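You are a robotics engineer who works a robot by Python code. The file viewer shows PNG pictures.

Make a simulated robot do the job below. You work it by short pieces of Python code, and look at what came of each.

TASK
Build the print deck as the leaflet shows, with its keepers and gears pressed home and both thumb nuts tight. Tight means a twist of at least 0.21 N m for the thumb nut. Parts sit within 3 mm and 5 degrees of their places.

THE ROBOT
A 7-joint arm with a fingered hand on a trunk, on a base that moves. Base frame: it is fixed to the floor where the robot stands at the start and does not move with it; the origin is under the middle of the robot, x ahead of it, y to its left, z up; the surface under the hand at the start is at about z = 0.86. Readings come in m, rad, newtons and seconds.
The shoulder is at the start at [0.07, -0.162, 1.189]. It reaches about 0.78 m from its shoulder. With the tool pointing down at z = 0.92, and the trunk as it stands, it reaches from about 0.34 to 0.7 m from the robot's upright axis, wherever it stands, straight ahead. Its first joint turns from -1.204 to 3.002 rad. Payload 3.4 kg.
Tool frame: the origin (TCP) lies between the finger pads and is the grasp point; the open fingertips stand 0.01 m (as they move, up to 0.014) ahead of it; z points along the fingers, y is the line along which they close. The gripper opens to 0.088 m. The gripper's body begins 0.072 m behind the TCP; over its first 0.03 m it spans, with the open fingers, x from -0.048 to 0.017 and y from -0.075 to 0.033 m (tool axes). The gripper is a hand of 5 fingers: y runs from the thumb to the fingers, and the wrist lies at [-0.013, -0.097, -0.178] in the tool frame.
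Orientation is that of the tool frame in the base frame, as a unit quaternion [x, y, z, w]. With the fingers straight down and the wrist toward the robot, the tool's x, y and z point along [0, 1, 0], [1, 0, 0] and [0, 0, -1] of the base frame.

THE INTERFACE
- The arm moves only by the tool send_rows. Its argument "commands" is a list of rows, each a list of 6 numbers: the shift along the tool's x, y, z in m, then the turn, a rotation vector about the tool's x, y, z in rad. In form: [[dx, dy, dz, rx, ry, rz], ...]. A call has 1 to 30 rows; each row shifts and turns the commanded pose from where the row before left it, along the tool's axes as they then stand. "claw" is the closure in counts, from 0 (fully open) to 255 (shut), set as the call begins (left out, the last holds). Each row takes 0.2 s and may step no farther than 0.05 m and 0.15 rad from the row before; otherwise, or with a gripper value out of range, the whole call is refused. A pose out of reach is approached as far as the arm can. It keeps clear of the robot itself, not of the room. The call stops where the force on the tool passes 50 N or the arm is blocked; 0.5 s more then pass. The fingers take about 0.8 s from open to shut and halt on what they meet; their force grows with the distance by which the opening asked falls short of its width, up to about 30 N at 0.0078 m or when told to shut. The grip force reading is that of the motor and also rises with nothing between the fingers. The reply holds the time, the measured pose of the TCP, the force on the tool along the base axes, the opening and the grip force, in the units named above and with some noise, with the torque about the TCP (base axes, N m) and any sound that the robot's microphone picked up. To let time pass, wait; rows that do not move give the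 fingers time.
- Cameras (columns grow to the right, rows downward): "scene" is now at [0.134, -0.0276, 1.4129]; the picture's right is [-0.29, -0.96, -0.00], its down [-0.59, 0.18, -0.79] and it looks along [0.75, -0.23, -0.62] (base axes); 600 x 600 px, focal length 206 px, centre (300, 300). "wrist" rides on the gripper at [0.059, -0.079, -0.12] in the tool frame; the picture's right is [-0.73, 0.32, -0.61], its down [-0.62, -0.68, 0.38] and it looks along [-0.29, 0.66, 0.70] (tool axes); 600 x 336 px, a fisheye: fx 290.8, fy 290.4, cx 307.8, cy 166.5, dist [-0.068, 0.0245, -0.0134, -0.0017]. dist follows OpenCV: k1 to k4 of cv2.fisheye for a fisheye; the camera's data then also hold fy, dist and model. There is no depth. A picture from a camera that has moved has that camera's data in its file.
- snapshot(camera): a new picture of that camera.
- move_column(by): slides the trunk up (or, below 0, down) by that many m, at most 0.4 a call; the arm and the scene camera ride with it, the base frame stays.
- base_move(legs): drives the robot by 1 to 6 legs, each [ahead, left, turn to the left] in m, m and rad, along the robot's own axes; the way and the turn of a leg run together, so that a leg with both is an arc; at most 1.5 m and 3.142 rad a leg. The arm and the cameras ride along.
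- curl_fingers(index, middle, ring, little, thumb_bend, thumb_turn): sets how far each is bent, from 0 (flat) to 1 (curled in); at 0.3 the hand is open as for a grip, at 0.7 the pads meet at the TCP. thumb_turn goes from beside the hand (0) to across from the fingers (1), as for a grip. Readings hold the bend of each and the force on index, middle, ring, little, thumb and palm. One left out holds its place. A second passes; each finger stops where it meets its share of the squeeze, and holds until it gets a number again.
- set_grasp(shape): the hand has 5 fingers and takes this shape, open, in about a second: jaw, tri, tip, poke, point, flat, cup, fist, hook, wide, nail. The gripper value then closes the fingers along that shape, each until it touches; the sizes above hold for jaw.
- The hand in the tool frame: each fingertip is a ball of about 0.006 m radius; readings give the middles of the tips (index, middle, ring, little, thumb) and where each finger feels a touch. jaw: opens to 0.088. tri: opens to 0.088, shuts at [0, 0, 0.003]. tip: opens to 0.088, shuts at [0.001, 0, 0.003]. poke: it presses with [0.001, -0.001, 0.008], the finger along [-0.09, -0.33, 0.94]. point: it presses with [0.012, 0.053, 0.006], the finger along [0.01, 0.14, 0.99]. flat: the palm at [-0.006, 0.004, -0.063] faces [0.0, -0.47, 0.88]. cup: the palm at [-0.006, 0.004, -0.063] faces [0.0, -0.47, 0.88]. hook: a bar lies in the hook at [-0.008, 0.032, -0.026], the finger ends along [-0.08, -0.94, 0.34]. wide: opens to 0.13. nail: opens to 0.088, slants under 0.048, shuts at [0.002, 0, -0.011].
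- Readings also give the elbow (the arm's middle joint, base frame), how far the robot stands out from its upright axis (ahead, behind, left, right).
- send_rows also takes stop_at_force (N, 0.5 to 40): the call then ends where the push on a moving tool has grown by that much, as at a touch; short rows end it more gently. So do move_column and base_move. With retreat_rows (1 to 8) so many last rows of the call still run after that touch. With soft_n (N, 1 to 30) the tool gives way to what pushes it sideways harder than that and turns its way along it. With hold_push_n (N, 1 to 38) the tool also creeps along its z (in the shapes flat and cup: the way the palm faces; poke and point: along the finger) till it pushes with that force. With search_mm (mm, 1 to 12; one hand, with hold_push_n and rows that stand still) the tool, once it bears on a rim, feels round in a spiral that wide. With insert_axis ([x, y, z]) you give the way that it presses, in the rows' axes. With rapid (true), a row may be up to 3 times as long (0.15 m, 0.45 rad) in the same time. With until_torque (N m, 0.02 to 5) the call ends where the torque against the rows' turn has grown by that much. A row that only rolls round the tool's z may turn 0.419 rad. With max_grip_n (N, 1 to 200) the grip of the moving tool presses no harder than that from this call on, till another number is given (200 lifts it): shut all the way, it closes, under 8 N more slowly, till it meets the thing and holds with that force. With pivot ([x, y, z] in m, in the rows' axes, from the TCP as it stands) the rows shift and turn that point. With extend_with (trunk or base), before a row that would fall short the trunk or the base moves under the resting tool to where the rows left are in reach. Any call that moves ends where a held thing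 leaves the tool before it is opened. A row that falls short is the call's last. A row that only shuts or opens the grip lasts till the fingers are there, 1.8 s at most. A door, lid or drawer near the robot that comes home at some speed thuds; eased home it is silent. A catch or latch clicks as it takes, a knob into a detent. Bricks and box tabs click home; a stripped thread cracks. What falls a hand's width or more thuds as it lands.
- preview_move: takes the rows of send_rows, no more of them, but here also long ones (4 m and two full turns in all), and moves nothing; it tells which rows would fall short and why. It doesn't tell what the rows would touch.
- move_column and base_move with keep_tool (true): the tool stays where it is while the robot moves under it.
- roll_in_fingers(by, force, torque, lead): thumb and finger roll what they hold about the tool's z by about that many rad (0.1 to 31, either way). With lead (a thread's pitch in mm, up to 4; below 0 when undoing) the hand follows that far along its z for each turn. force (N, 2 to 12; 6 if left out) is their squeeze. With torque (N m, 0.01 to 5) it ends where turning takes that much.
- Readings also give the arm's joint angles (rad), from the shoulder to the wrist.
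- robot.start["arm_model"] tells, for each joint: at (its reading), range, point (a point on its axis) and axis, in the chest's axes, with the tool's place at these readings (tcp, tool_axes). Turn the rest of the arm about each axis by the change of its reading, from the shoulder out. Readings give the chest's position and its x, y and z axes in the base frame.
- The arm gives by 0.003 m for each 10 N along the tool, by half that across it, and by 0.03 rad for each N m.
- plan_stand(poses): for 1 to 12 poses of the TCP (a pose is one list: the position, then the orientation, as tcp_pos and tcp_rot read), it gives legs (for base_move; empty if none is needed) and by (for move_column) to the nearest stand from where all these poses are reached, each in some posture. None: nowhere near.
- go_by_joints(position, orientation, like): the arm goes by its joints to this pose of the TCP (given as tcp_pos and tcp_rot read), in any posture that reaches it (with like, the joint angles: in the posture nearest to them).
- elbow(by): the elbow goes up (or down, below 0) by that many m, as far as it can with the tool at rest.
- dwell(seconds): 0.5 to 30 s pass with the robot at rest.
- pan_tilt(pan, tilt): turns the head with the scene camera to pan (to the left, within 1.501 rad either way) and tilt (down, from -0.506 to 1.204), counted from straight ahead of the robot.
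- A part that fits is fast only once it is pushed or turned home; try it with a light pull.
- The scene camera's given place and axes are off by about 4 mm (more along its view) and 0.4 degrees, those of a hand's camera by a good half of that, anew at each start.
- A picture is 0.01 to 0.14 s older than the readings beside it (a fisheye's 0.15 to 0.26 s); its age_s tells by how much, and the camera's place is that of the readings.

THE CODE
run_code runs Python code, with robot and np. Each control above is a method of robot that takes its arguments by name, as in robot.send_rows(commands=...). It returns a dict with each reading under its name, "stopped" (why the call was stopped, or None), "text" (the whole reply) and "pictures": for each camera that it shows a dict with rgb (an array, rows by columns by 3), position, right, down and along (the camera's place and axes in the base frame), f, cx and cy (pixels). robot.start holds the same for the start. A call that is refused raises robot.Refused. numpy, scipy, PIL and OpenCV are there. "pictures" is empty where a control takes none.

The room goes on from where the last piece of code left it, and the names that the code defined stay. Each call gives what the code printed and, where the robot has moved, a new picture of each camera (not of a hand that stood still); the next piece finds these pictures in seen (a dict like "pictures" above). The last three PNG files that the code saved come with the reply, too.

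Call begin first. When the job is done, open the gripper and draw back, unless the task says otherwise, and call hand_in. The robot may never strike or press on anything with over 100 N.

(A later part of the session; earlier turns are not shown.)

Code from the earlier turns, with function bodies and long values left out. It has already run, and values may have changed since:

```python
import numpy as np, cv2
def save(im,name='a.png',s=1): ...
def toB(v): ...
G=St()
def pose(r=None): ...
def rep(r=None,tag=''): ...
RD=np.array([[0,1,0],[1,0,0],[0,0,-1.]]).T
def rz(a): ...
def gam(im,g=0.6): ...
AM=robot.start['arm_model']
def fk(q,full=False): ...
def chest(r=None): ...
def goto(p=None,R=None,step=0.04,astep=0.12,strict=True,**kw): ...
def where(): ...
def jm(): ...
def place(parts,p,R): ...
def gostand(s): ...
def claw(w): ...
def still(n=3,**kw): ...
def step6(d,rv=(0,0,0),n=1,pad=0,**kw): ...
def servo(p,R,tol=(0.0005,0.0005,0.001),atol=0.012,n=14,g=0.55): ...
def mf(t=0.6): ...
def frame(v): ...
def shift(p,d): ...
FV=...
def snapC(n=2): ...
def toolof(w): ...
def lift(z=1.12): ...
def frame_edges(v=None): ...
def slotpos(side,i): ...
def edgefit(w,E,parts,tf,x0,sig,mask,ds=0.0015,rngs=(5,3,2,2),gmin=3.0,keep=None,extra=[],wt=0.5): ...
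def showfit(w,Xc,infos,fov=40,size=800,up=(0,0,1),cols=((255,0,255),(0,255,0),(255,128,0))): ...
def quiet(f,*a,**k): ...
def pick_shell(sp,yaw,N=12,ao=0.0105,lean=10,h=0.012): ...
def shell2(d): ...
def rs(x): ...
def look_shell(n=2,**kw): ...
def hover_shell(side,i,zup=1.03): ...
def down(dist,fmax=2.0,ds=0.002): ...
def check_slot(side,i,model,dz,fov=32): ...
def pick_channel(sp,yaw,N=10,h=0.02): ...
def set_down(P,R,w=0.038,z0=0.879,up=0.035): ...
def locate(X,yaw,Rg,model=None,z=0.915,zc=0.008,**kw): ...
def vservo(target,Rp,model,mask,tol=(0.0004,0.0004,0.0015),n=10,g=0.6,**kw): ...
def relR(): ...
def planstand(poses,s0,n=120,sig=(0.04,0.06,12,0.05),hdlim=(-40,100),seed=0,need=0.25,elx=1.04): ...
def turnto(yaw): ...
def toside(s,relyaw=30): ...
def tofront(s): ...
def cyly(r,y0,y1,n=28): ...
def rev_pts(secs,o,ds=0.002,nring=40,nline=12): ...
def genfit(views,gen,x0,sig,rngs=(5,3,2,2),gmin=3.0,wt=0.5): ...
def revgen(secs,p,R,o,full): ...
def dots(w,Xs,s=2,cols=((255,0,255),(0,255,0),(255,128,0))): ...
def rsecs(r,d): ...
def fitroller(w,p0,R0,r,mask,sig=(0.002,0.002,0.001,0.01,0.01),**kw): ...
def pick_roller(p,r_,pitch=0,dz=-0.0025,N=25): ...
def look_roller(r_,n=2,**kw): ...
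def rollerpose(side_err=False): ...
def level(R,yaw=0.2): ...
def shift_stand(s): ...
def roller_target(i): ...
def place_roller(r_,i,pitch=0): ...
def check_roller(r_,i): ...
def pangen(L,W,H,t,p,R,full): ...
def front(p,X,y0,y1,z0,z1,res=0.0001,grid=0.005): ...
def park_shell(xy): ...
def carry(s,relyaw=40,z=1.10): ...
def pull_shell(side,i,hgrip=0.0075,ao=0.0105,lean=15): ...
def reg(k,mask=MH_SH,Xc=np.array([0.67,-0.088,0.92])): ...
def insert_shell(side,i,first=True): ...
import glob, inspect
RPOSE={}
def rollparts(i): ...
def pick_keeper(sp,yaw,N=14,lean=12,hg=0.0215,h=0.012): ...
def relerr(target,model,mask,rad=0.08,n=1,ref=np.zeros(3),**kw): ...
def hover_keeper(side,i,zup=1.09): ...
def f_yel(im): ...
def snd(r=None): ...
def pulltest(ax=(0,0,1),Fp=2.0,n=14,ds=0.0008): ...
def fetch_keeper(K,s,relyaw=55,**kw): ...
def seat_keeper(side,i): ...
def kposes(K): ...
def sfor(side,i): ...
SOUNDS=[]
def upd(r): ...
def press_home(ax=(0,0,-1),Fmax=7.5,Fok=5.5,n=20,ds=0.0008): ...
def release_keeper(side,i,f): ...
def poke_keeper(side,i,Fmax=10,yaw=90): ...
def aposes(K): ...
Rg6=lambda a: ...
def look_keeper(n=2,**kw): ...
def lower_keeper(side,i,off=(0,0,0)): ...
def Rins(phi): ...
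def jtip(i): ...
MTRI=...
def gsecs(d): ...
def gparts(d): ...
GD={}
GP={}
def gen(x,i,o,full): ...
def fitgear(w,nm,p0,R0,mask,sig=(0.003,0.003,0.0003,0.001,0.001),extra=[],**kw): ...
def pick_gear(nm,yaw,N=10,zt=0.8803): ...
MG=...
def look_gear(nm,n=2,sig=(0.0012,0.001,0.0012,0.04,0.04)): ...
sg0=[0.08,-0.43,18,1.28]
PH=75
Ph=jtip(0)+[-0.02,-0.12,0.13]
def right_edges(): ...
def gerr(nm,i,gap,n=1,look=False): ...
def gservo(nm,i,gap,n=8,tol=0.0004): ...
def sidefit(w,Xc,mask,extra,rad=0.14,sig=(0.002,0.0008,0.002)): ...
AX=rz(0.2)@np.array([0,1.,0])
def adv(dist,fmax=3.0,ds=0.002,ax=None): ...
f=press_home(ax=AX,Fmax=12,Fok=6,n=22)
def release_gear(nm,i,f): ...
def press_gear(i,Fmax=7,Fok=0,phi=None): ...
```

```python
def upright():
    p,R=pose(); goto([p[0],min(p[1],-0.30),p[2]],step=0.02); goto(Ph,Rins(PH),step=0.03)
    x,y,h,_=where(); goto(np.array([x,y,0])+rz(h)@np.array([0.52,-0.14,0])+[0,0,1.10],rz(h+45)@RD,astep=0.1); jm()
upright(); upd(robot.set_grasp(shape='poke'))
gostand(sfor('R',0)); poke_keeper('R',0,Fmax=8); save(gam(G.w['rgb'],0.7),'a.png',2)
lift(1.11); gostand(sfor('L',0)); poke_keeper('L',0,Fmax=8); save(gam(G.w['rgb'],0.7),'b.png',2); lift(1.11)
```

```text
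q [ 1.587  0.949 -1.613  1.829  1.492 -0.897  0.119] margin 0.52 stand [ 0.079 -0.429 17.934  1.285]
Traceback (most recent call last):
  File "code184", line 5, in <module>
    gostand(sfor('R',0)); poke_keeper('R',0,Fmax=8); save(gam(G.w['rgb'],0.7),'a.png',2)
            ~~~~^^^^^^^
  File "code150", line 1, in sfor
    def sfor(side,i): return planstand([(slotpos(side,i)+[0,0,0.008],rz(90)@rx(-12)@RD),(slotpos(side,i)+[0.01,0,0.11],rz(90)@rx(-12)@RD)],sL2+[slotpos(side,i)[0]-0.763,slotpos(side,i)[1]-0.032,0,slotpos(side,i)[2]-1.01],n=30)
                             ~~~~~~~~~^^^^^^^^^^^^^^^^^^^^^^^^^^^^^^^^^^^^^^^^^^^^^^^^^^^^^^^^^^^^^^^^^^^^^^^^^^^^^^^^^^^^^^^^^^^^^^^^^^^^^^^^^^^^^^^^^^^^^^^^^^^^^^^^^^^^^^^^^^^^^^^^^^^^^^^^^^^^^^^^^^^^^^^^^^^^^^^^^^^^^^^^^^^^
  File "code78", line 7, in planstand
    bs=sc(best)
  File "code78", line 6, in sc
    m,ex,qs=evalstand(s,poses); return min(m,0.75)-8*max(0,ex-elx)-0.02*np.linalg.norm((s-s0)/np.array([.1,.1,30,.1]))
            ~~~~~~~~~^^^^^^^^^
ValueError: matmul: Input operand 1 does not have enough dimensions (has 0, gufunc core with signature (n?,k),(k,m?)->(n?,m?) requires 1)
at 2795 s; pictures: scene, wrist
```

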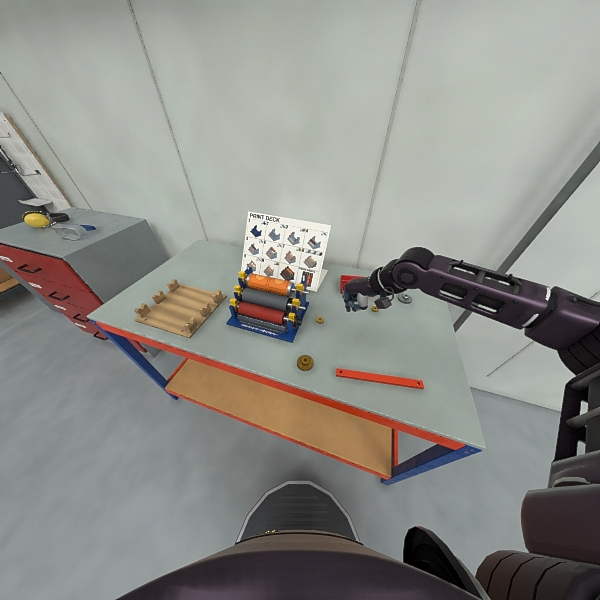

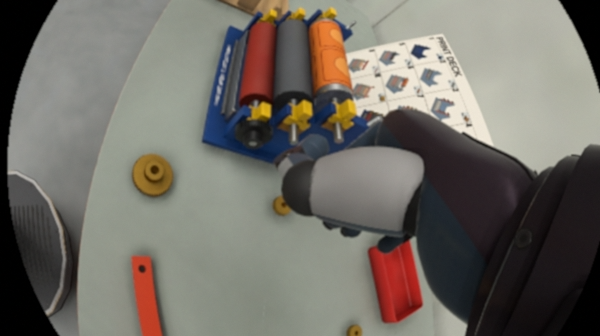

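```python
YA=rz(0.2)@np.array([0,1.,0])
srcs=[inspect.getsource(f_).replace('AX','YA') for f_ in (adv,release_gear,press_gear)]
for s_ in srcs: exec(s_)
AX=np.array(AM['axis']); AX/=np.linalg.norm(AX,axis=1)[:,None]
c,Cc=chest(); print(c+Cc@fk(np.array(G.last['joint angles']))[0]-pose()[0])
SR0=sfor('R',0); SL0=sfor('L',0)
gostand(SR0); poke_keeper('R',0,Fmax=8); save(gam(G.w['rgb'],0.7),'a.png',2)
lift(1.11); gostand(SL0); poke_keeper('L',0,Fmax=8); save(gam(G.w['rgb'],0.7),'b.png',2); lift(1.11)
```

```text
[-0.0001  0.0008  0.0016]
stand [ 0.093 -0.357 25.882  1.359] margin 0.67 elbowX 0.52
stand [ 0.092 -0.118 25.882  1.359] margin 0.67 elbowX 0.52
  down 5.4 of 7.0 mm F [0.  0.1 0.8] T [0.01 0.03 0.02] [1.0, 0.0, 0.1, 0.0, 0.0, 0.0] stopped in row 4: the force on the tool  []
press [(0.0, 2.0), (-0.3, 4.1), (2.2, 6.7), (2.5, 6.5), (1.0, 8.5)]
R 0 tip over top by 3.4 [8.5, 0.0, 0.0, 0.0, 0.0, 0.0] [0.0039, 0.0032, 0.0076]
  down 5.9 of 7.0 mm F [-0.1  0.2  2.4] T [ 0.   -0.01  0.01] [2.6, 0.1, 0.0, 0.0, 0.0, 0.0]  []
  >> 2826.4 heard: snap
press [(0.1, 3.6), (0.2, 5.2), (0.2, 6.6), (0.2, 8.6)]
L 0 tip over top by 2.2 [8.9, 0.0, 0.0, 0.1, 0.0, 0.1] [0.0043, 0.0035, 0.0089]
at 2832 s; pictures: scene, wrist, a.png, b.png
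```

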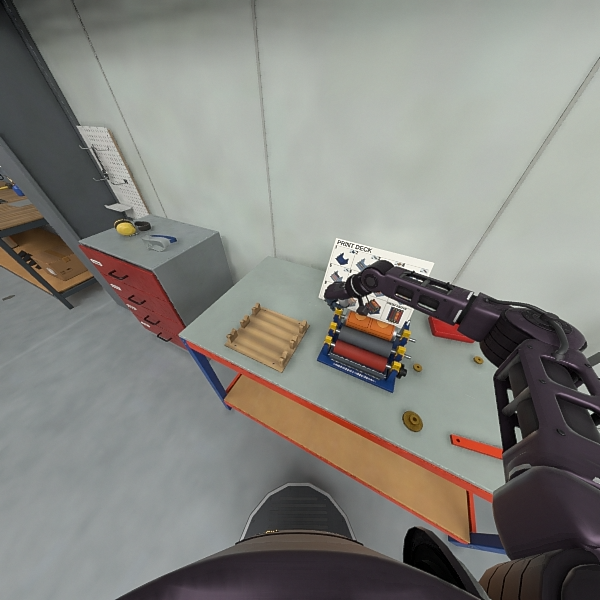

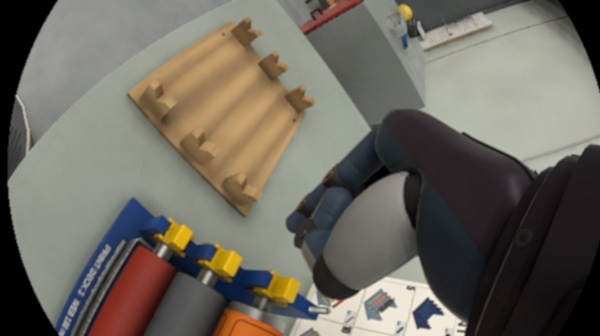

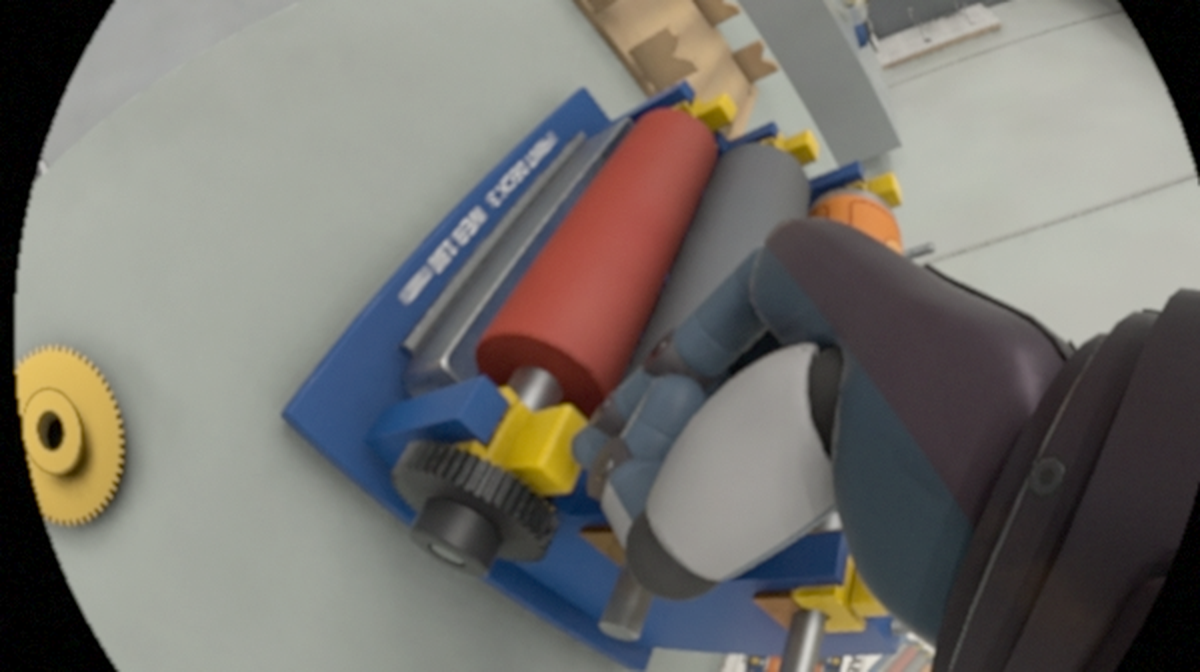

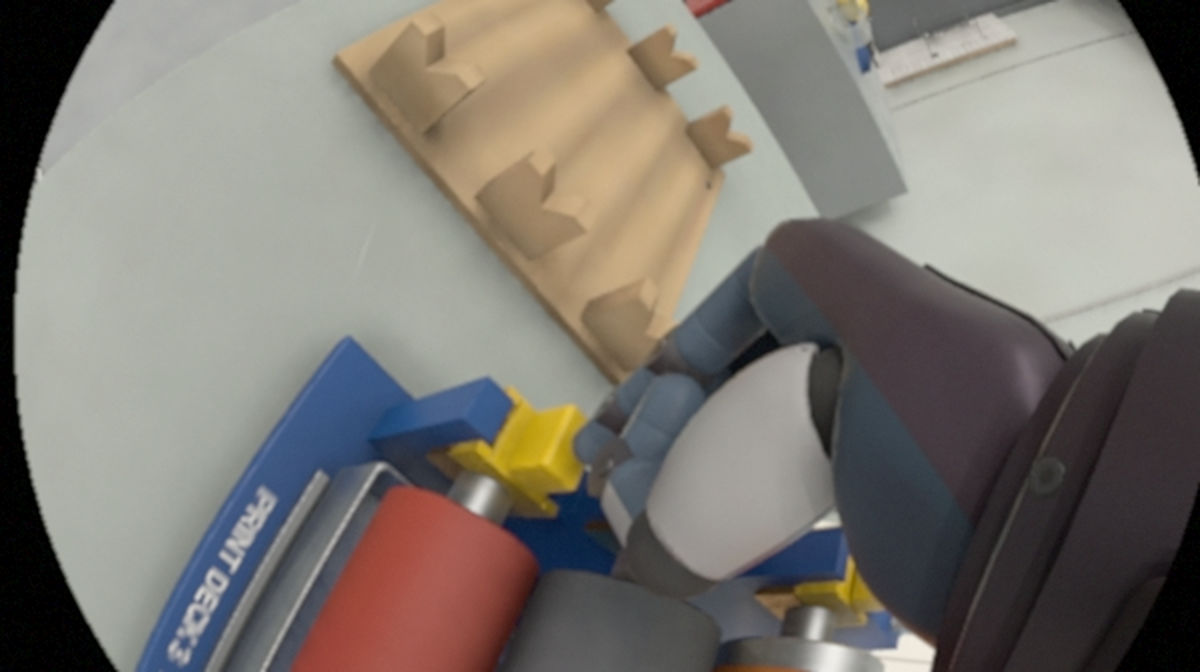

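```python
upd(robot.set_grasp(shape='tri')); still(3,claw=claw(0.031))
sbr=planstand([(np.r_[GP['brass'],0.878],rz(50)@RD),(np.r_[GP['brass'],1.0],rz(50)@RD)],[0.0,-0.35,15,1.28],n=50)
carry(sbr,relyaw=35)
pick_gear('brass',50); look_gear('brass'); save(np.hstack([G.imloc,G.im]),'b.png')
def bring_gear(nm,i):
    global Ph
    s=np.array(sg0)+[jtip(i)[0]-jtip(0)[0],0,0,jtip(i)[2]-jtip(0)[2]]
    carry(s,relyaw=40); Ph=jtip(i)+[-0.02,-0.12,0.12]
    goto(Ph,Rins(PH),astep=0.1); look_gear(nm); assert G.res<0.7
    R=level(Rins(PH)); goto(jtip(i)+[0,-0.045,0.01]-R@G.hp,R,step=0.02); jm()
    goto(jtip(i)+[0,-0.012,0.0]-R@G.hp,R,step=0.01,stop_at_force=5); rep()
    look_gear(nm); G.im0=G.im
    gservo(nm,i,0.006); save(np.hstack([dots(G.w,[G.inf['X']])[96:576,:960],G.im0]),'a.png')
bring_gear('brass',1)
```

```text
stand [-0.001 -0.252 -0.076  1.319] margin 0.66 elbowX 0.33
q [ 1.471  1.007 -1.562  2.086  0.983 -1.056  0.538] margin 0.36 stand [-0.003 -0.253 -0.057  1.319]
gear shift [-0.  -0.7  0. ] deg [-0.  0.] res 0.45 n 271
   d [  0.3   0.7 -17.4] F [ 0.5  0.2 -0.1]
 t=2853 p [ 0.5608 -0.2936  0.8809] F [-0.  -0.8 -0.4] T [ 0.03 -0.01 -0.03] w 0.0313 ff [0.0, 0.1, 0.1, 0.1, 0.0, 0.0] stop: None 
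 t=2856 p [ 0.5607 -0.2936  0.8808] F [-0.3  0.3 -0.3] T [ 0.02 -0.02  0.01] w 0.0184 ff [3.8, 2.6, 0.1, 0.0, 6.3, 0.0] stop: None 
[[0.0074, 0.0131, 0.0031], [-0.0063, 0.0126, 0.003], [-0.0215, -0.0056, -0.0536], [-0.0311, -0.0048, -0.0588], [0.0, -0.0201, 0.0034]] [[0.0061, 0.0093, 0.003], [-0.006, 0.0078, 0.0031], None, None, [-0.0005, -0.0148, 0.0025]]
weight [ 0.0786  0.1975 -2.1   ]
 t=2858 p [ 0.5607 -0.2935  0.8965] F [-0.2 -0.2 -1.9] T [ 0.01 -0.03  0.  ] w 0.0174 ff [5.7, 3.4, 0.0, 0.1, 8.7, 0.0] stop: None 
  gear in hand [ 1.  -2.2 22.1] axis [-0.003 -0.051  0.999] res 0.41 n 185
q [ 1.405  1.049 -1.496  1.939  1.332 -0.909  0.236] margin 0.5 stand [ 0.121 -0.428 17.533  1.318]
  gear in hand [ 0.5 -1.9 21.5] axis [-0.012 -0.025  1.   ] res 0.48 n 163
q [ 0.948  0.62  -1.381  1.138  2.087 -0.52   1.653] margin 0.52 stand [ 0.121 -0.428 17.533  1.319]
 t=2875 p [ 0.7176 -0.2758  0.9547] F [-1.1  0.  -1.2] T [-0.05  0.02  0.  ] w 0.0176 ff [6.9, 3.9, 0.0, 0.1, 8.0, 0.0] stop: None 
  gear in hand [ 1.1 -2.1 20.5] axis [-0.015  0.004  1.   ] res 0.37 n 172
  err [-0.9  5.9  2.3] deg [1.5 0.  0.2] shift [-0.5 -2.2  2.6] res 0.57 n 309
  err [-0.2 -0.8 -0.1] deg [0.7 0.  0.3] shift [-0.7 -2.3  1.6] res 0.59 n 280
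  err [-0.3 -1.1 -0.3] deg [0.2 0.  0.1] shift [-1.7 -2.2  1.6] res 0.60 n 283
at 2879 s; pictures: scene, wrist, b.png, a.png
```

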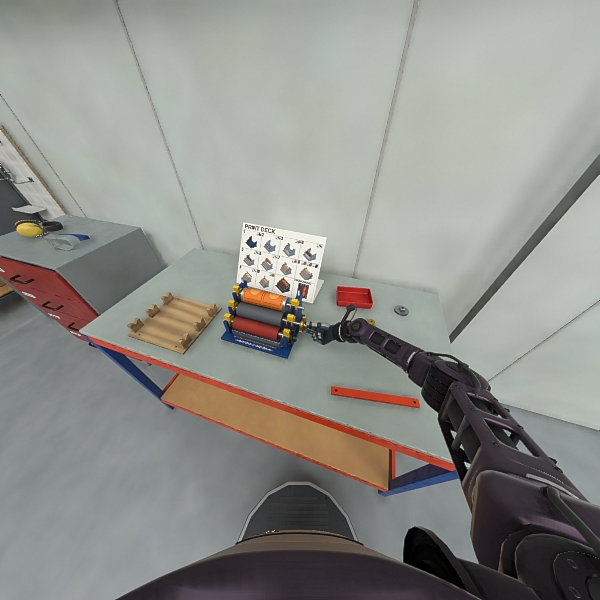

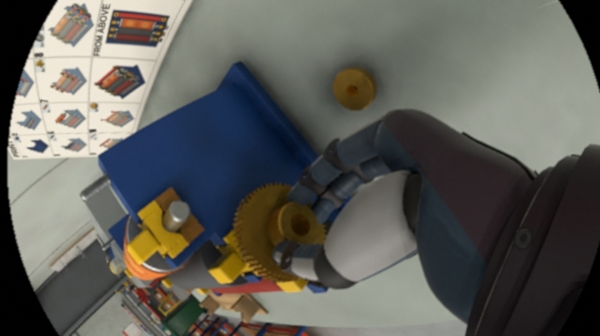

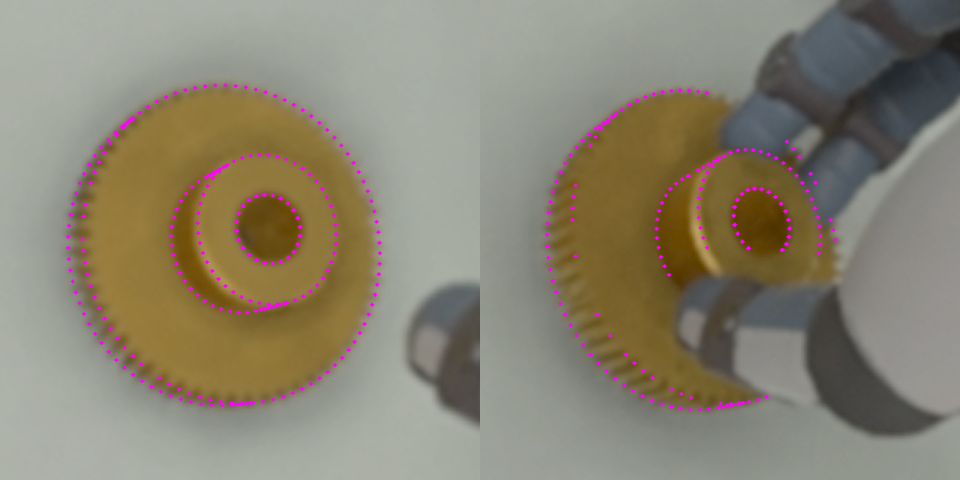

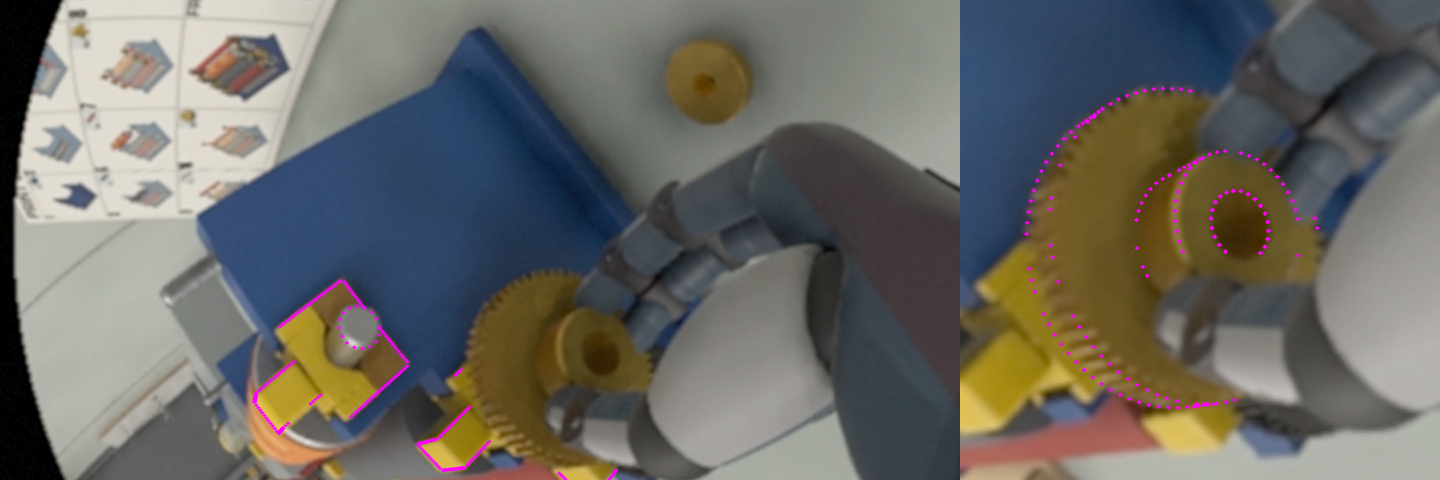

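```python
look_gear('brass'); gservo('brass',1,0.005,n=4,tol=0.0006)
step6([0,0,-0.0004])
d,F,st=adv(0.015)
e,a=gerr('brass',1,0.0,look=True); save(G.im,'a.png')
```

```text
gear in hand [ 1.2 -1.8 21. ] axis [-0.003 -0.019  1.   ] res 0.43 n 174
  err [-0.6 -0.6 -0.1] deg [-1.3 -0.   0.5] shift [-1.7 -2.2  1.8] res 0.60 n 285
  err [ 0.4 -0.2 -0.1] deg [-0.6 -0.   0.1] shift [ 0.1 -2.2  2.1] res 0.59 n 280
  adv 15.5 of 15.0 mm F [ 0.1 -0.4 -3.8] T [-0.08  0.04 -0.02] [7.8, 4.4, 0.0, 0.0, 7.6, 0.0] 
  gear in hand [ 0.9 -1.3 20.7] axis [-0.039  0.016  0.999] res 0.42 n 178
  err [  0.1 -10.1   0.6] deg [ 2.   0.  -1.3] shift [-0.3 -2.2  2.7] res 0.55 n 257
at 2885 s; pictures: scene, wrist, a.png
```

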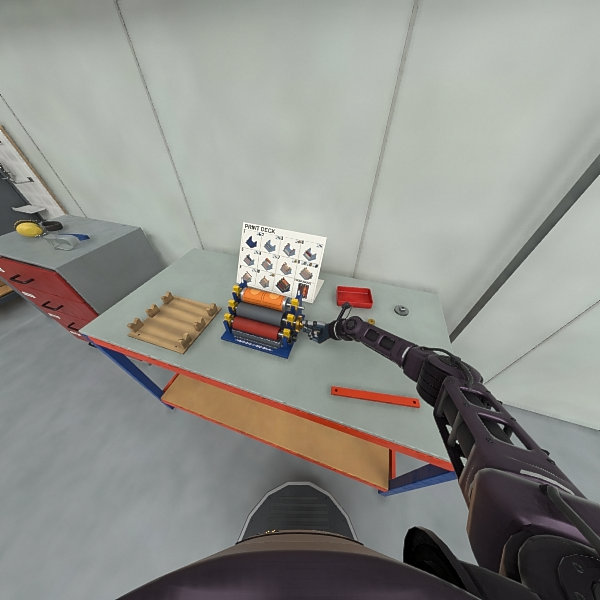

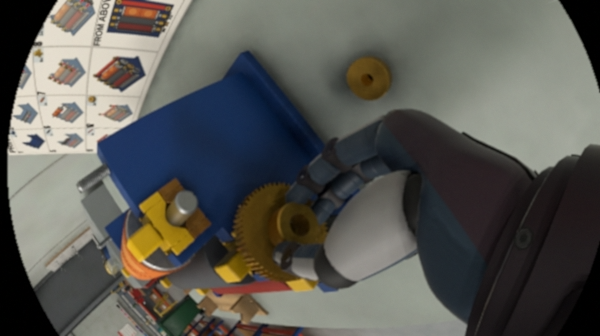

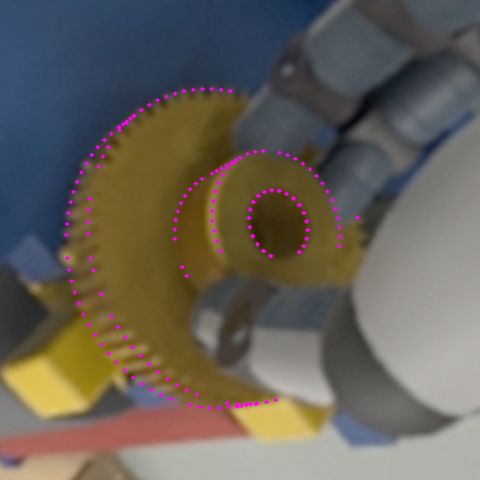

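```python
def push_gear(wt,Fmax=6.5,n=40,dist=0.016):
    p0=pose()[0]; n0=len(SOUNDS); F=mf(0.5); log=[]
    for k in range(n):
        s=(pose()[0]-p0)@YA; f=-F@YA
        lat=np.array([F[0],0,F[2]+wt*0.5]); lat=np.where(np.abs(lat)>0.8,np.clip(lat*0.0002,-0.0004,0.0004),0)
        ds=0.0015 if (f<1.2 and s<dist-0.006) else 0.0006
        r=step6(YA*ds+lat,n=1,pad=3); F=toB(r.get('mean force',r['contact_force']))
        log.append('%.1f:(%.1f %.1f %.1f)'%(((pose()[0]-p0)@YA)*1000,*F))
        if len(SOUNDS)>n0 or -F@YA>Fmax: break
    print(' '.join(log)); return -F@YA
step6([0,0,-0.0006])
f=push_gear(2.1)
if f>3: still(3,claw=claw(0.031)); rep()
e,a=gerr('brass',1,0.0); save(showfit(G.w,jtip(1)+[0,0.01,0],[],40,600,up=-G.w['down']),'a.png')
```

```text
>> 2896.4 heard: snap
3.1:(-0.4 -0.8 -2.5) 4.0:(-1.1 -0.7 -0.7) 4.0:(-0.4 -0.5 -1.0) 6.4:(0.1 -0.2 -1.0) 7.5:(-0.9 -0.9 -1.6) 7.9:(-0.6 -1.2 -1.9) 9.8:(-0.1 -0.8 -2.1) 11.9:(-1.1 -0.8 -1.2) 12.3:(-0.8 -1.6 -1.2) 13.8:(0.3 -1.1 -1.7) 14.2:(0.4 -0.9 -1.6) 14.0:(-0.2 -1.4 -1.4)
  err [  0.9 -23.3   2.4] deg [ 1.9  0.  -1.4] shift [-0.6 -2.2  1.9] res 0.51 n 259
at 2897 s; pictures: scene, wrist, a.png
```

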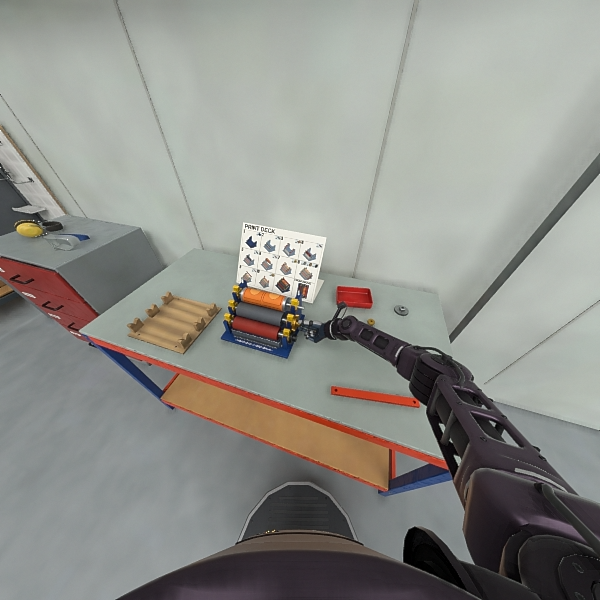

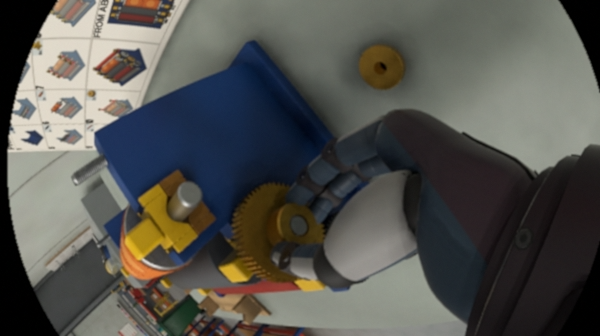

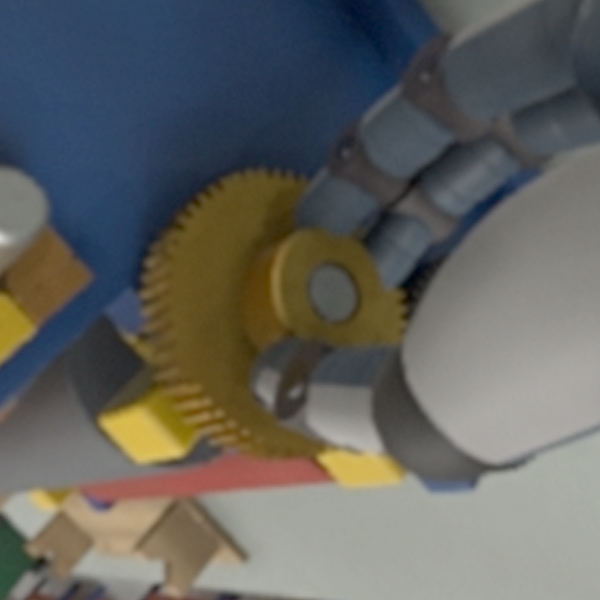

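```python
release_gear('brass',1,0)
print(SOUNDS[-3:])
```

```text
[ 0.1 -2.4 -0.8]
 t=2900 p [ 0.7162 -0.2438  0.9551] F [ 0.6 -1.   0.2] T [-0.05 -0.04  0.  ] w 0.0321 ff [0.0, 0.1, 0.0, 0.0, 0.1, 0.0] stop: None 
  adv -29.6 of -30.0 mm F [-0.3  0.1 -0.1] T [-0.01 -0.   -0.01] [0.0, 0.0, 0.1, 0.0, 0.0, 0.0] 
  adv -19.8 of -20.0 mm F [0.  0.2 0.1] T [-0.03  0.01  0.  ] [0.0, 0.0, 0.0, 0.0, 0.0, 0.1] 
gear shift [-0.5 -2.1 -0.1] deg [-1.2  1. ] res 0.41 n 248
[-0.0005  0.0209 -0.0001] [-0.0008 -0.0014  0.0019]
[(2762.7, 'heard: pop'), (2826.4, 'heard: snap'), (2896.4, 'heard: snap')]
at 2905 s; pictures: scene, wrist, a.png
```

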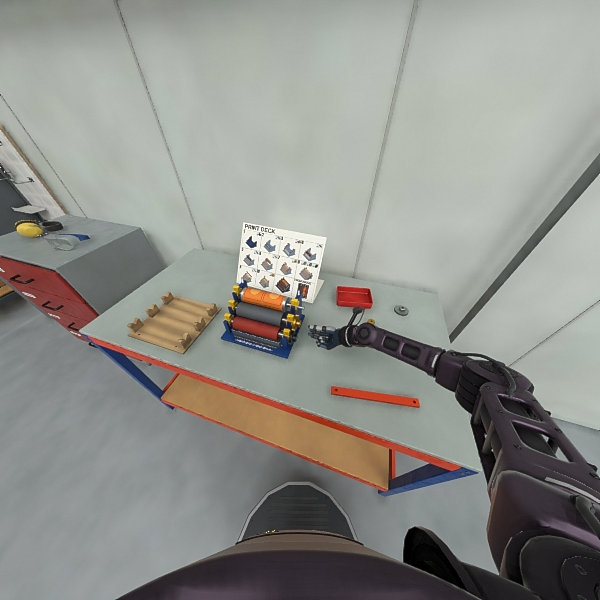

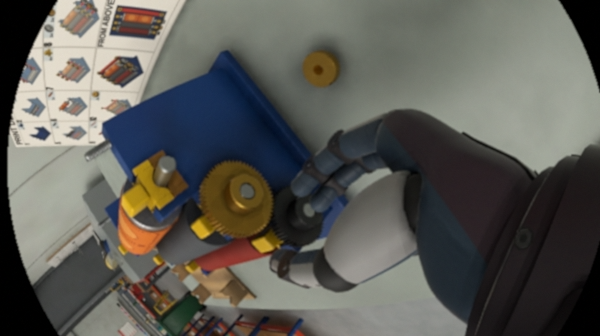

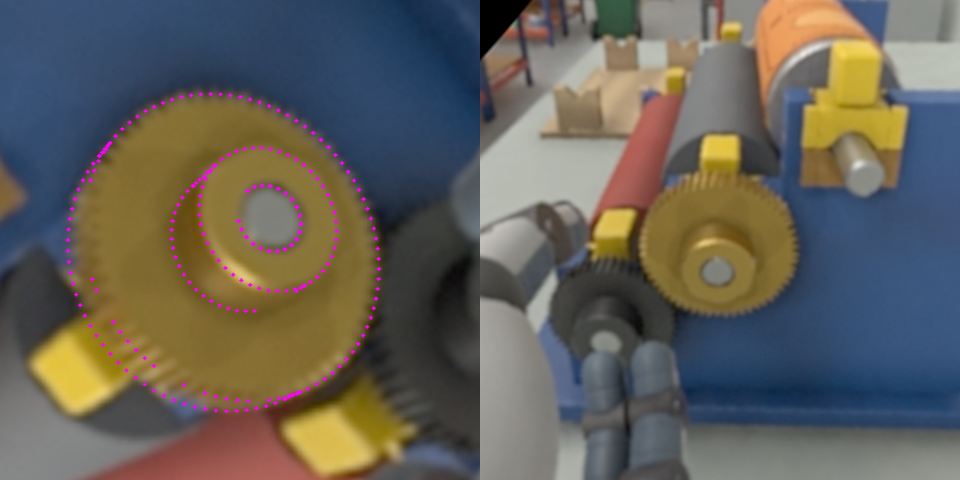

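```python
upright()
sgg=planstand([(np.r_[GP['grey'],0.878],rz(80)@RD),(np.r_[GP['grey'],1.0],rz(80)@RD)],[0.50,-1.10,52,1.28],n=60,hdlim=(45,80),elx=0.96)
toside(sgg,relyaw=30); print('elbow',toB(G.last['elbow']))
goto(np.r_[GP['grey'],1.05],rz(80)@RD); jm(); print('elbow',toB(G.last['elbow']))
pick_gear('grey',80); look_gear('grey'); save(np.hstack([G.imloc,G.im]),'b.png')
```

```text
q [ 1.401  0.953 -1.471  1.848  1.384 -0.923  0.14 ] margin 0.49 stand [ 0.121 -0.428 17.533  1.317]
stand [ 0.509 -1.105 56.966  1.257] margin 0.63 elbowX 0.95
q [ 1.517  1.044 -1.426  2.025  1.285 -1.096  0.517] margin 0.32 stand [ 0.171 -1.106 50.821  1.261]
q [ 1.515  1.044 -1.428  2.023  1.283 -1.094  0.517] margin 0.32 stand [ 0.511 -1.105 56.952  1.26 ]
elbow [ 0.9929 -1.1258  1.2552]
q [ 1.429  0.581 -1.415  1.101  1.354 -0.948  0.124] margin 0.47 stand [ 0.511 -1.105 56.952  1.264]
elbow [ 0.9567 -0.9867  1.227 ]
gear shift [-0.9  0.7  0. ] deg [0. 0.] res 0.53 n 262
   d [  1.3   1.3 -16.3] F [-0.2 -0.   0.5]
 t=2939 p [ 1.0093 -0.6294  0.8804] F [-0.4  0.8  0.2] T [-0.01 -0.01 -0.01] w 0.0308 ff [0.0, 0.0, 0.0, 0.0, 0.0, 0.0] stop: None 
 t=2942 p [ 1.0095 -0.6293  0.8803] F [ 1.2 -1.1  0.5] T [ 0.05  0.01 -0.03] w 0.0183 ff [3.1, 5.6, 0.0, 0.1, 8.6, 0.0] stop: None 
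[[0.007, 0.0139, 0.004], [-0.0076, 0.0128, 0.0035], [-0.021, -0.0038, -0.0554], [-0.0307, -0.0036, -0.0592], [0.0001, -0.0182, 0.0019]] [[0.0065, 0.0108, 0.0028], [-0.0059, 0.0091, 0.004], None, None, [-0.0002, -0.0144, 0.0018]]
weight [ 0.0827 -0.0238 -1.98  ]
 t=2944 p [ 1.0086 -0.6312  0.8946] F [ 0.2  0.7 -2.3] T [ 0.01 -0.06  0.01] w 0.0173 ff [4.1, 5.6, 0.0, 0.1, 8.8, 0.1] stop: None 
  gear in hand [ 1.3 -1.4 18.5] axis [-0.012 -0.016  1.   ] res 0.44 n 168
at 2945 s; pictures: scene, wrist, b.png
```

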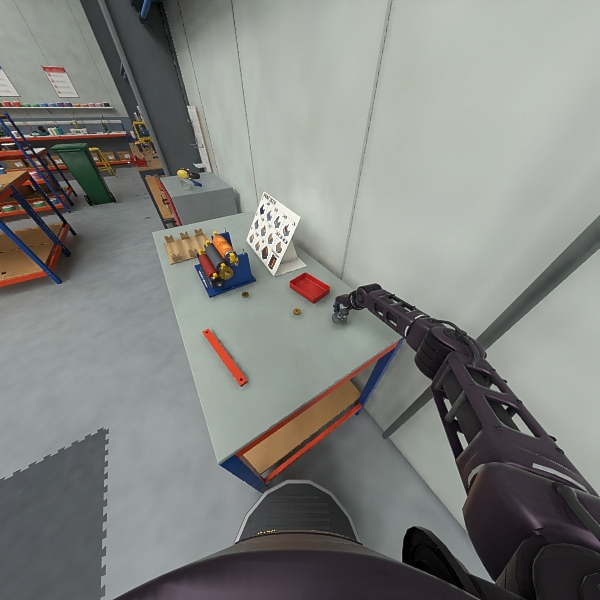

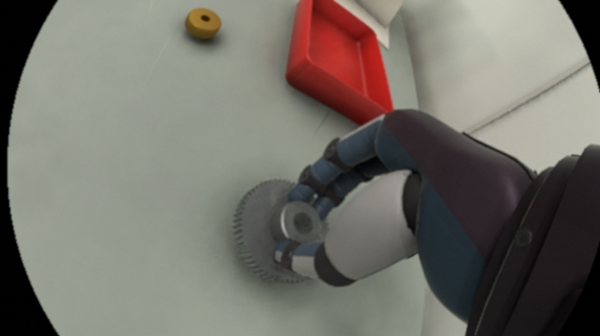

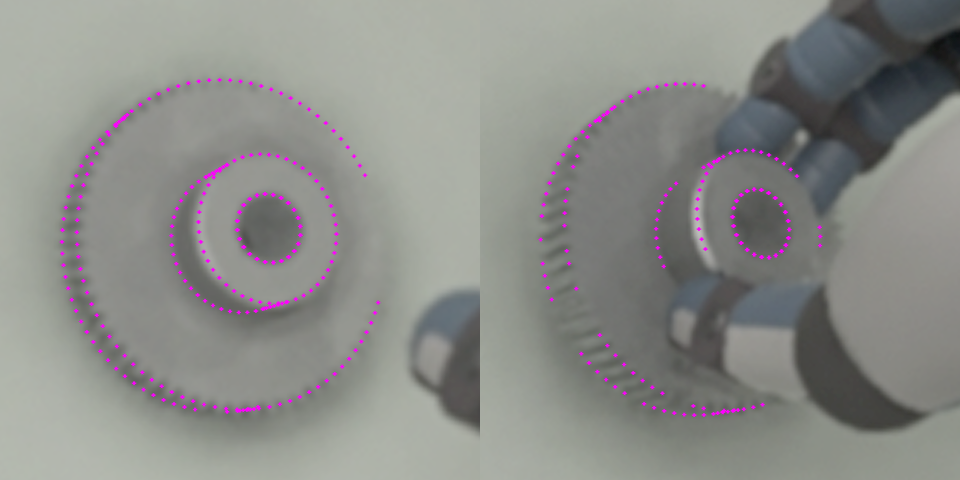

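```python
def sidefit(w,Xc,mask,extra,rad=0.14,sig=(0.002,0.0006,0.002)):
    near=[P for P in G.placed if P[:,1].min()<-0.17]
    E=right_edges()[len(frame_edges()):]
    t=np.linspace(0,2*np.pi,17)
    for i in range(3):
        if i not in G.gears: E.append(jtip(i)+[0,RPOSE[i][0][1]-roller_target(i)[1],0]+0.0058*np.c_[np.cos(t),0*t,np.sin(t)])
    yo=slotpos('R',2)[1]-FV[4]/2+0.0002; xr=FV[16]; zt=FV[11]
    E+=[np.array([[xr,yo,0.885],[xr,yo,zt],[xr,yo+FV[4],zt],[0.785,yo+FV[4],zt]])]
    ex=extra+sum(G.gears.values(),[]); keep=lambda X:np.linalg.norm(X-Xc,axis=1)<rad
    x,inf=edgefit(w,E,frame(FV)+near,lambda x:(x,np.eye(3)),np.zeros(3),sig,mask,keep=keep,extra=ex,rngs=(7,5,3,2),ds=0.001)
    return x,inf
lift(1.03); goto([0.90,-0.76,1.10],turnto(90),step=0.03); jm()
s=np.array(sg0)+[jtip(2)[0]-jtip(0)[0],0,0,jtip(2)[2]-jtip(0)[2]]
tofront(s); look_gear('grey')
bring_gear('grey',2)
```

```text
q [ 1.445  0.981 -1.332  2.005  1.278 -1.14   0.473] margin 0.27 stand [ 0.511 -1.105 56.952  1.258]
q [ 1.44   0.981 -1.33   2.007  1.276 -1.138  0.473] margin 0.28 stand [ 0.171 -0.431 17.647  1.349]
  gear in hand [ 1.5 -1.6 18.3] axis [-0.004 -0.014  1.   ] res 0.40 n 173
q [ 1.424  1.04  -1.311  1.958  1.407 -1.094  0.237] margin 0.32 stand [ 0.171 -0.431 17.647  1.349]
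  gear in hand [ 1.4 -1.2 17.5] axis [-0.031  0.012  0.999] res 0.39 n 169
q [ 0.873  0.607 -1.243  1.148  1.995 -0.553  1.672] margin 0.55 stand [ 0.171 -0.431 17.647  1.35 ]
 t=2972 p [ 0.7611 -0.2749  0.9922] F [ 0.6 -0.9 -2.1] T [-0.03 -0.02  0.  ] w 0.0182 ff [5.2, 7.1, 0.1, 0.0, 9.3, 0.1] stop: None 
  gear in hand [ 1.8 -1.9 17. ] axis [-0.009  0.011  1.   ] res 0.35 n 176
  err [-0.1  5.3  0.9] deg [-0.5 -0.   1. ] shift [ 0.2 -2.6  0.9] res 0.60 n 314
  err [0.4 0.6 0.9] deg [-0.1 -0.   0.6] shift [ 0.4 -2.2  1.9] res 0.53 n 308
  err [ 0.2 -2.   0.2] deg [-0.1 -0.   0.1] shift [-0.4 -1.9  2.1] res 0.37 n 301
  err [ 0.2 -0.1 -0.3] deg [0.  0.  0.1] shift [-0.4 -2.1  1.6] res 0.43 n 300
at 2978 s; pictures: scene, wrist, a.png
```

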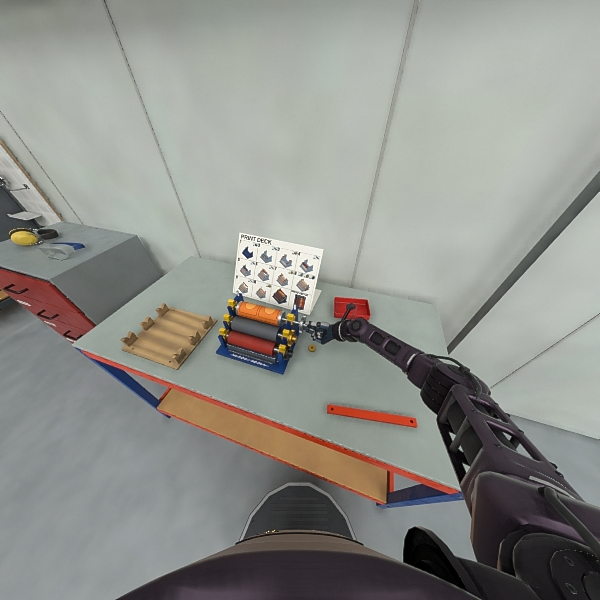

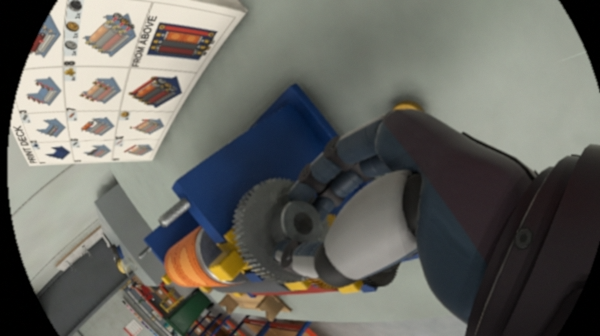

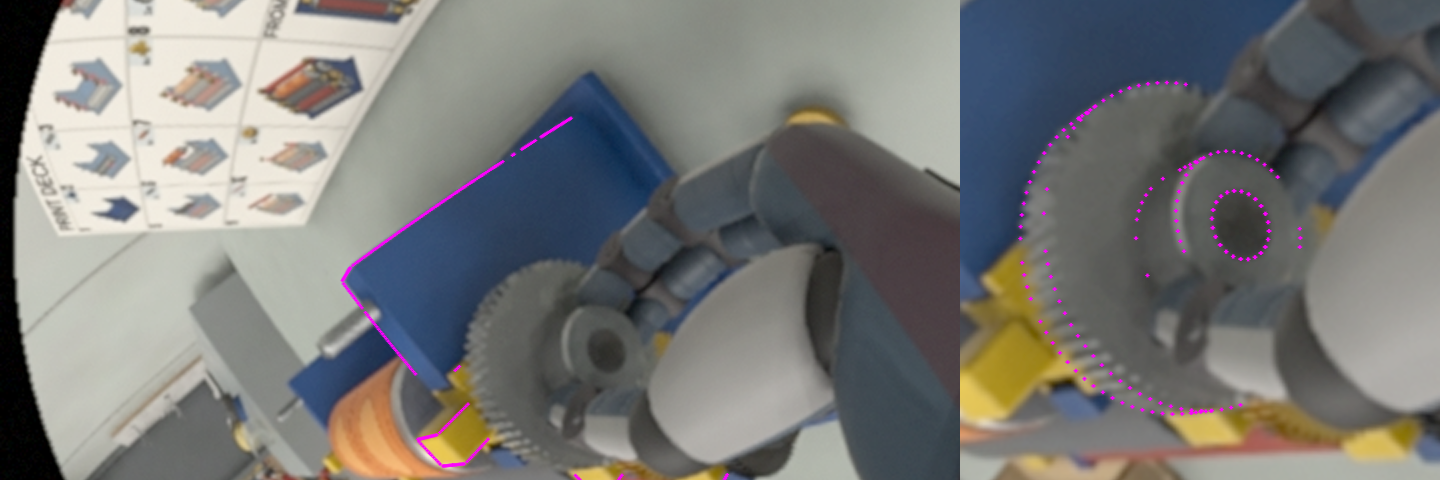

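```python
step6([0,0,-0.0003])
d,F,st=adv(0.012)
e,a=gerr('grey',2,0.0,look=True); save(G.im,'a.png')
```

```text
adv 12.9 of 12.0 mm F [ 0.5 -0.1 -1.9] T [0.03 0.03 0.01] [5.6, 6.3, 0.0, 0.0, 9.2, 0.1] 
  gear in hand [ 2.2 -1.7 17.3] axis [-0.001  0.013  1.   ] res 0.34 n 173
  err [ 0.1 -5.3  0.1] deg [-0.1 -0.   0.5] shift [-0.4 -2.4  2.7] res 0.51 n 265
at 2981 s; pictures: scene, wrist, a.png
```

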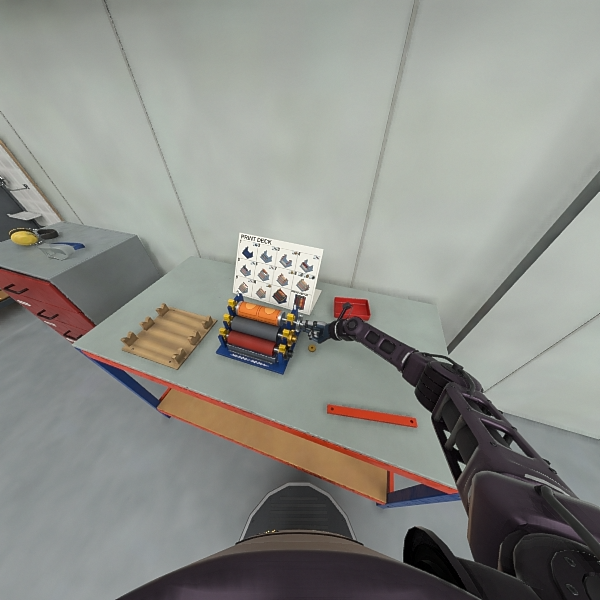

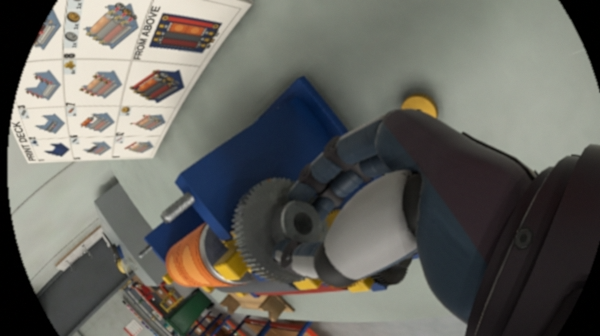

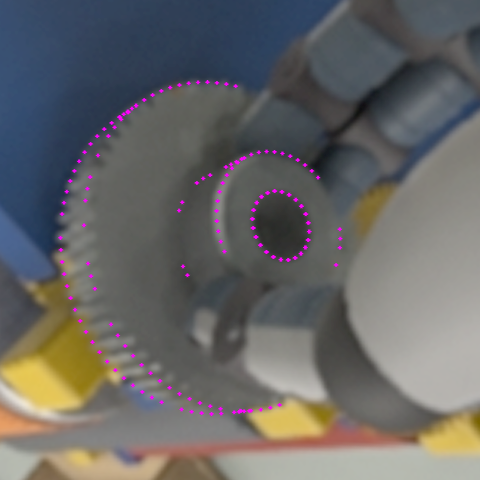

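```python
n0=len(SOUNDS)
f=push_gear(2.0,dist=0.017)
e,a=gerr('grey',2,0.0); save(showfit(G.w,jtip(2)+[0,0.01,0],[],40,600,up=-G.w['down']),'b.png')
if len(SOUNDS)>n0: release_gear('grey',2,0)
```

```text
>> 2996.0 heard: snap
1.8:(0.7 -0.3 -1.3) 3.8:(0.1 0.1 -2.3) 5.0:(0.2 -0.1 -0.7) 5.8:(0.1 -0.2 -1.8) 7.0:(-0.1 -0.6 -2.2) 7.8:(0.2 -0.0 -1.6) 10.8:(1.4 -0.6 0.6) 11.3:(1.2 -1.0 0.0) 11.8:(1.0 -0.5 -0.9) 11.9:(1.1 -0.2 -0.8) 12.4:(0.6 -0.5 -1.1) 13.7:(-0.1 0.4 -1.3) 13.9:(0.0 -0.5 -1.6) 15.9:(0.6 -0.2 -1.4) 16.2:(-0.1 -0.4 -1.3) 16.0:(-0.0 -1.2 -1.4)
  err [ -0.2 -21.2   0.2] deg [-0.1 -0.   0.5] shift [-0.1 -2.2  2.3] res 0.54 n 284
[-0.  -2.4 -1.5]
 t=3000 p [ 0.7623 -0.2416  0.9945] F [-1.  -2.6 -1.8] T [-0.07  0.02 -0.01] w 0.0335 ff [2.2, 0.6, 0.0, 0.0, 0.0, 0.0] stop: None 
  adv -30.1 of -30.0 mm F [-0.2 -0.2  0.2] T [-0.01  0.01 -0.03] [0.0, 0.0, 0.0, 0.1, 0.0, 0.0] 
  adv -19.9 of -20.0 mm F [ 0.1 -0.2 -0.7] T [-0.02  0.05 -0.02] [0.0, 0.0, 0.0, 0.0, 0.0, 0.0] 
gear shift [-0.5 -2.4  0.5] deg [-1.7 -0. ] res 0.39 n 256
[-0.0005  0.0206  0.0005] [-0.0006 -0.0015  0.0007]
at 3005 s; pictures: scene, wrist, b.png, a.png
```

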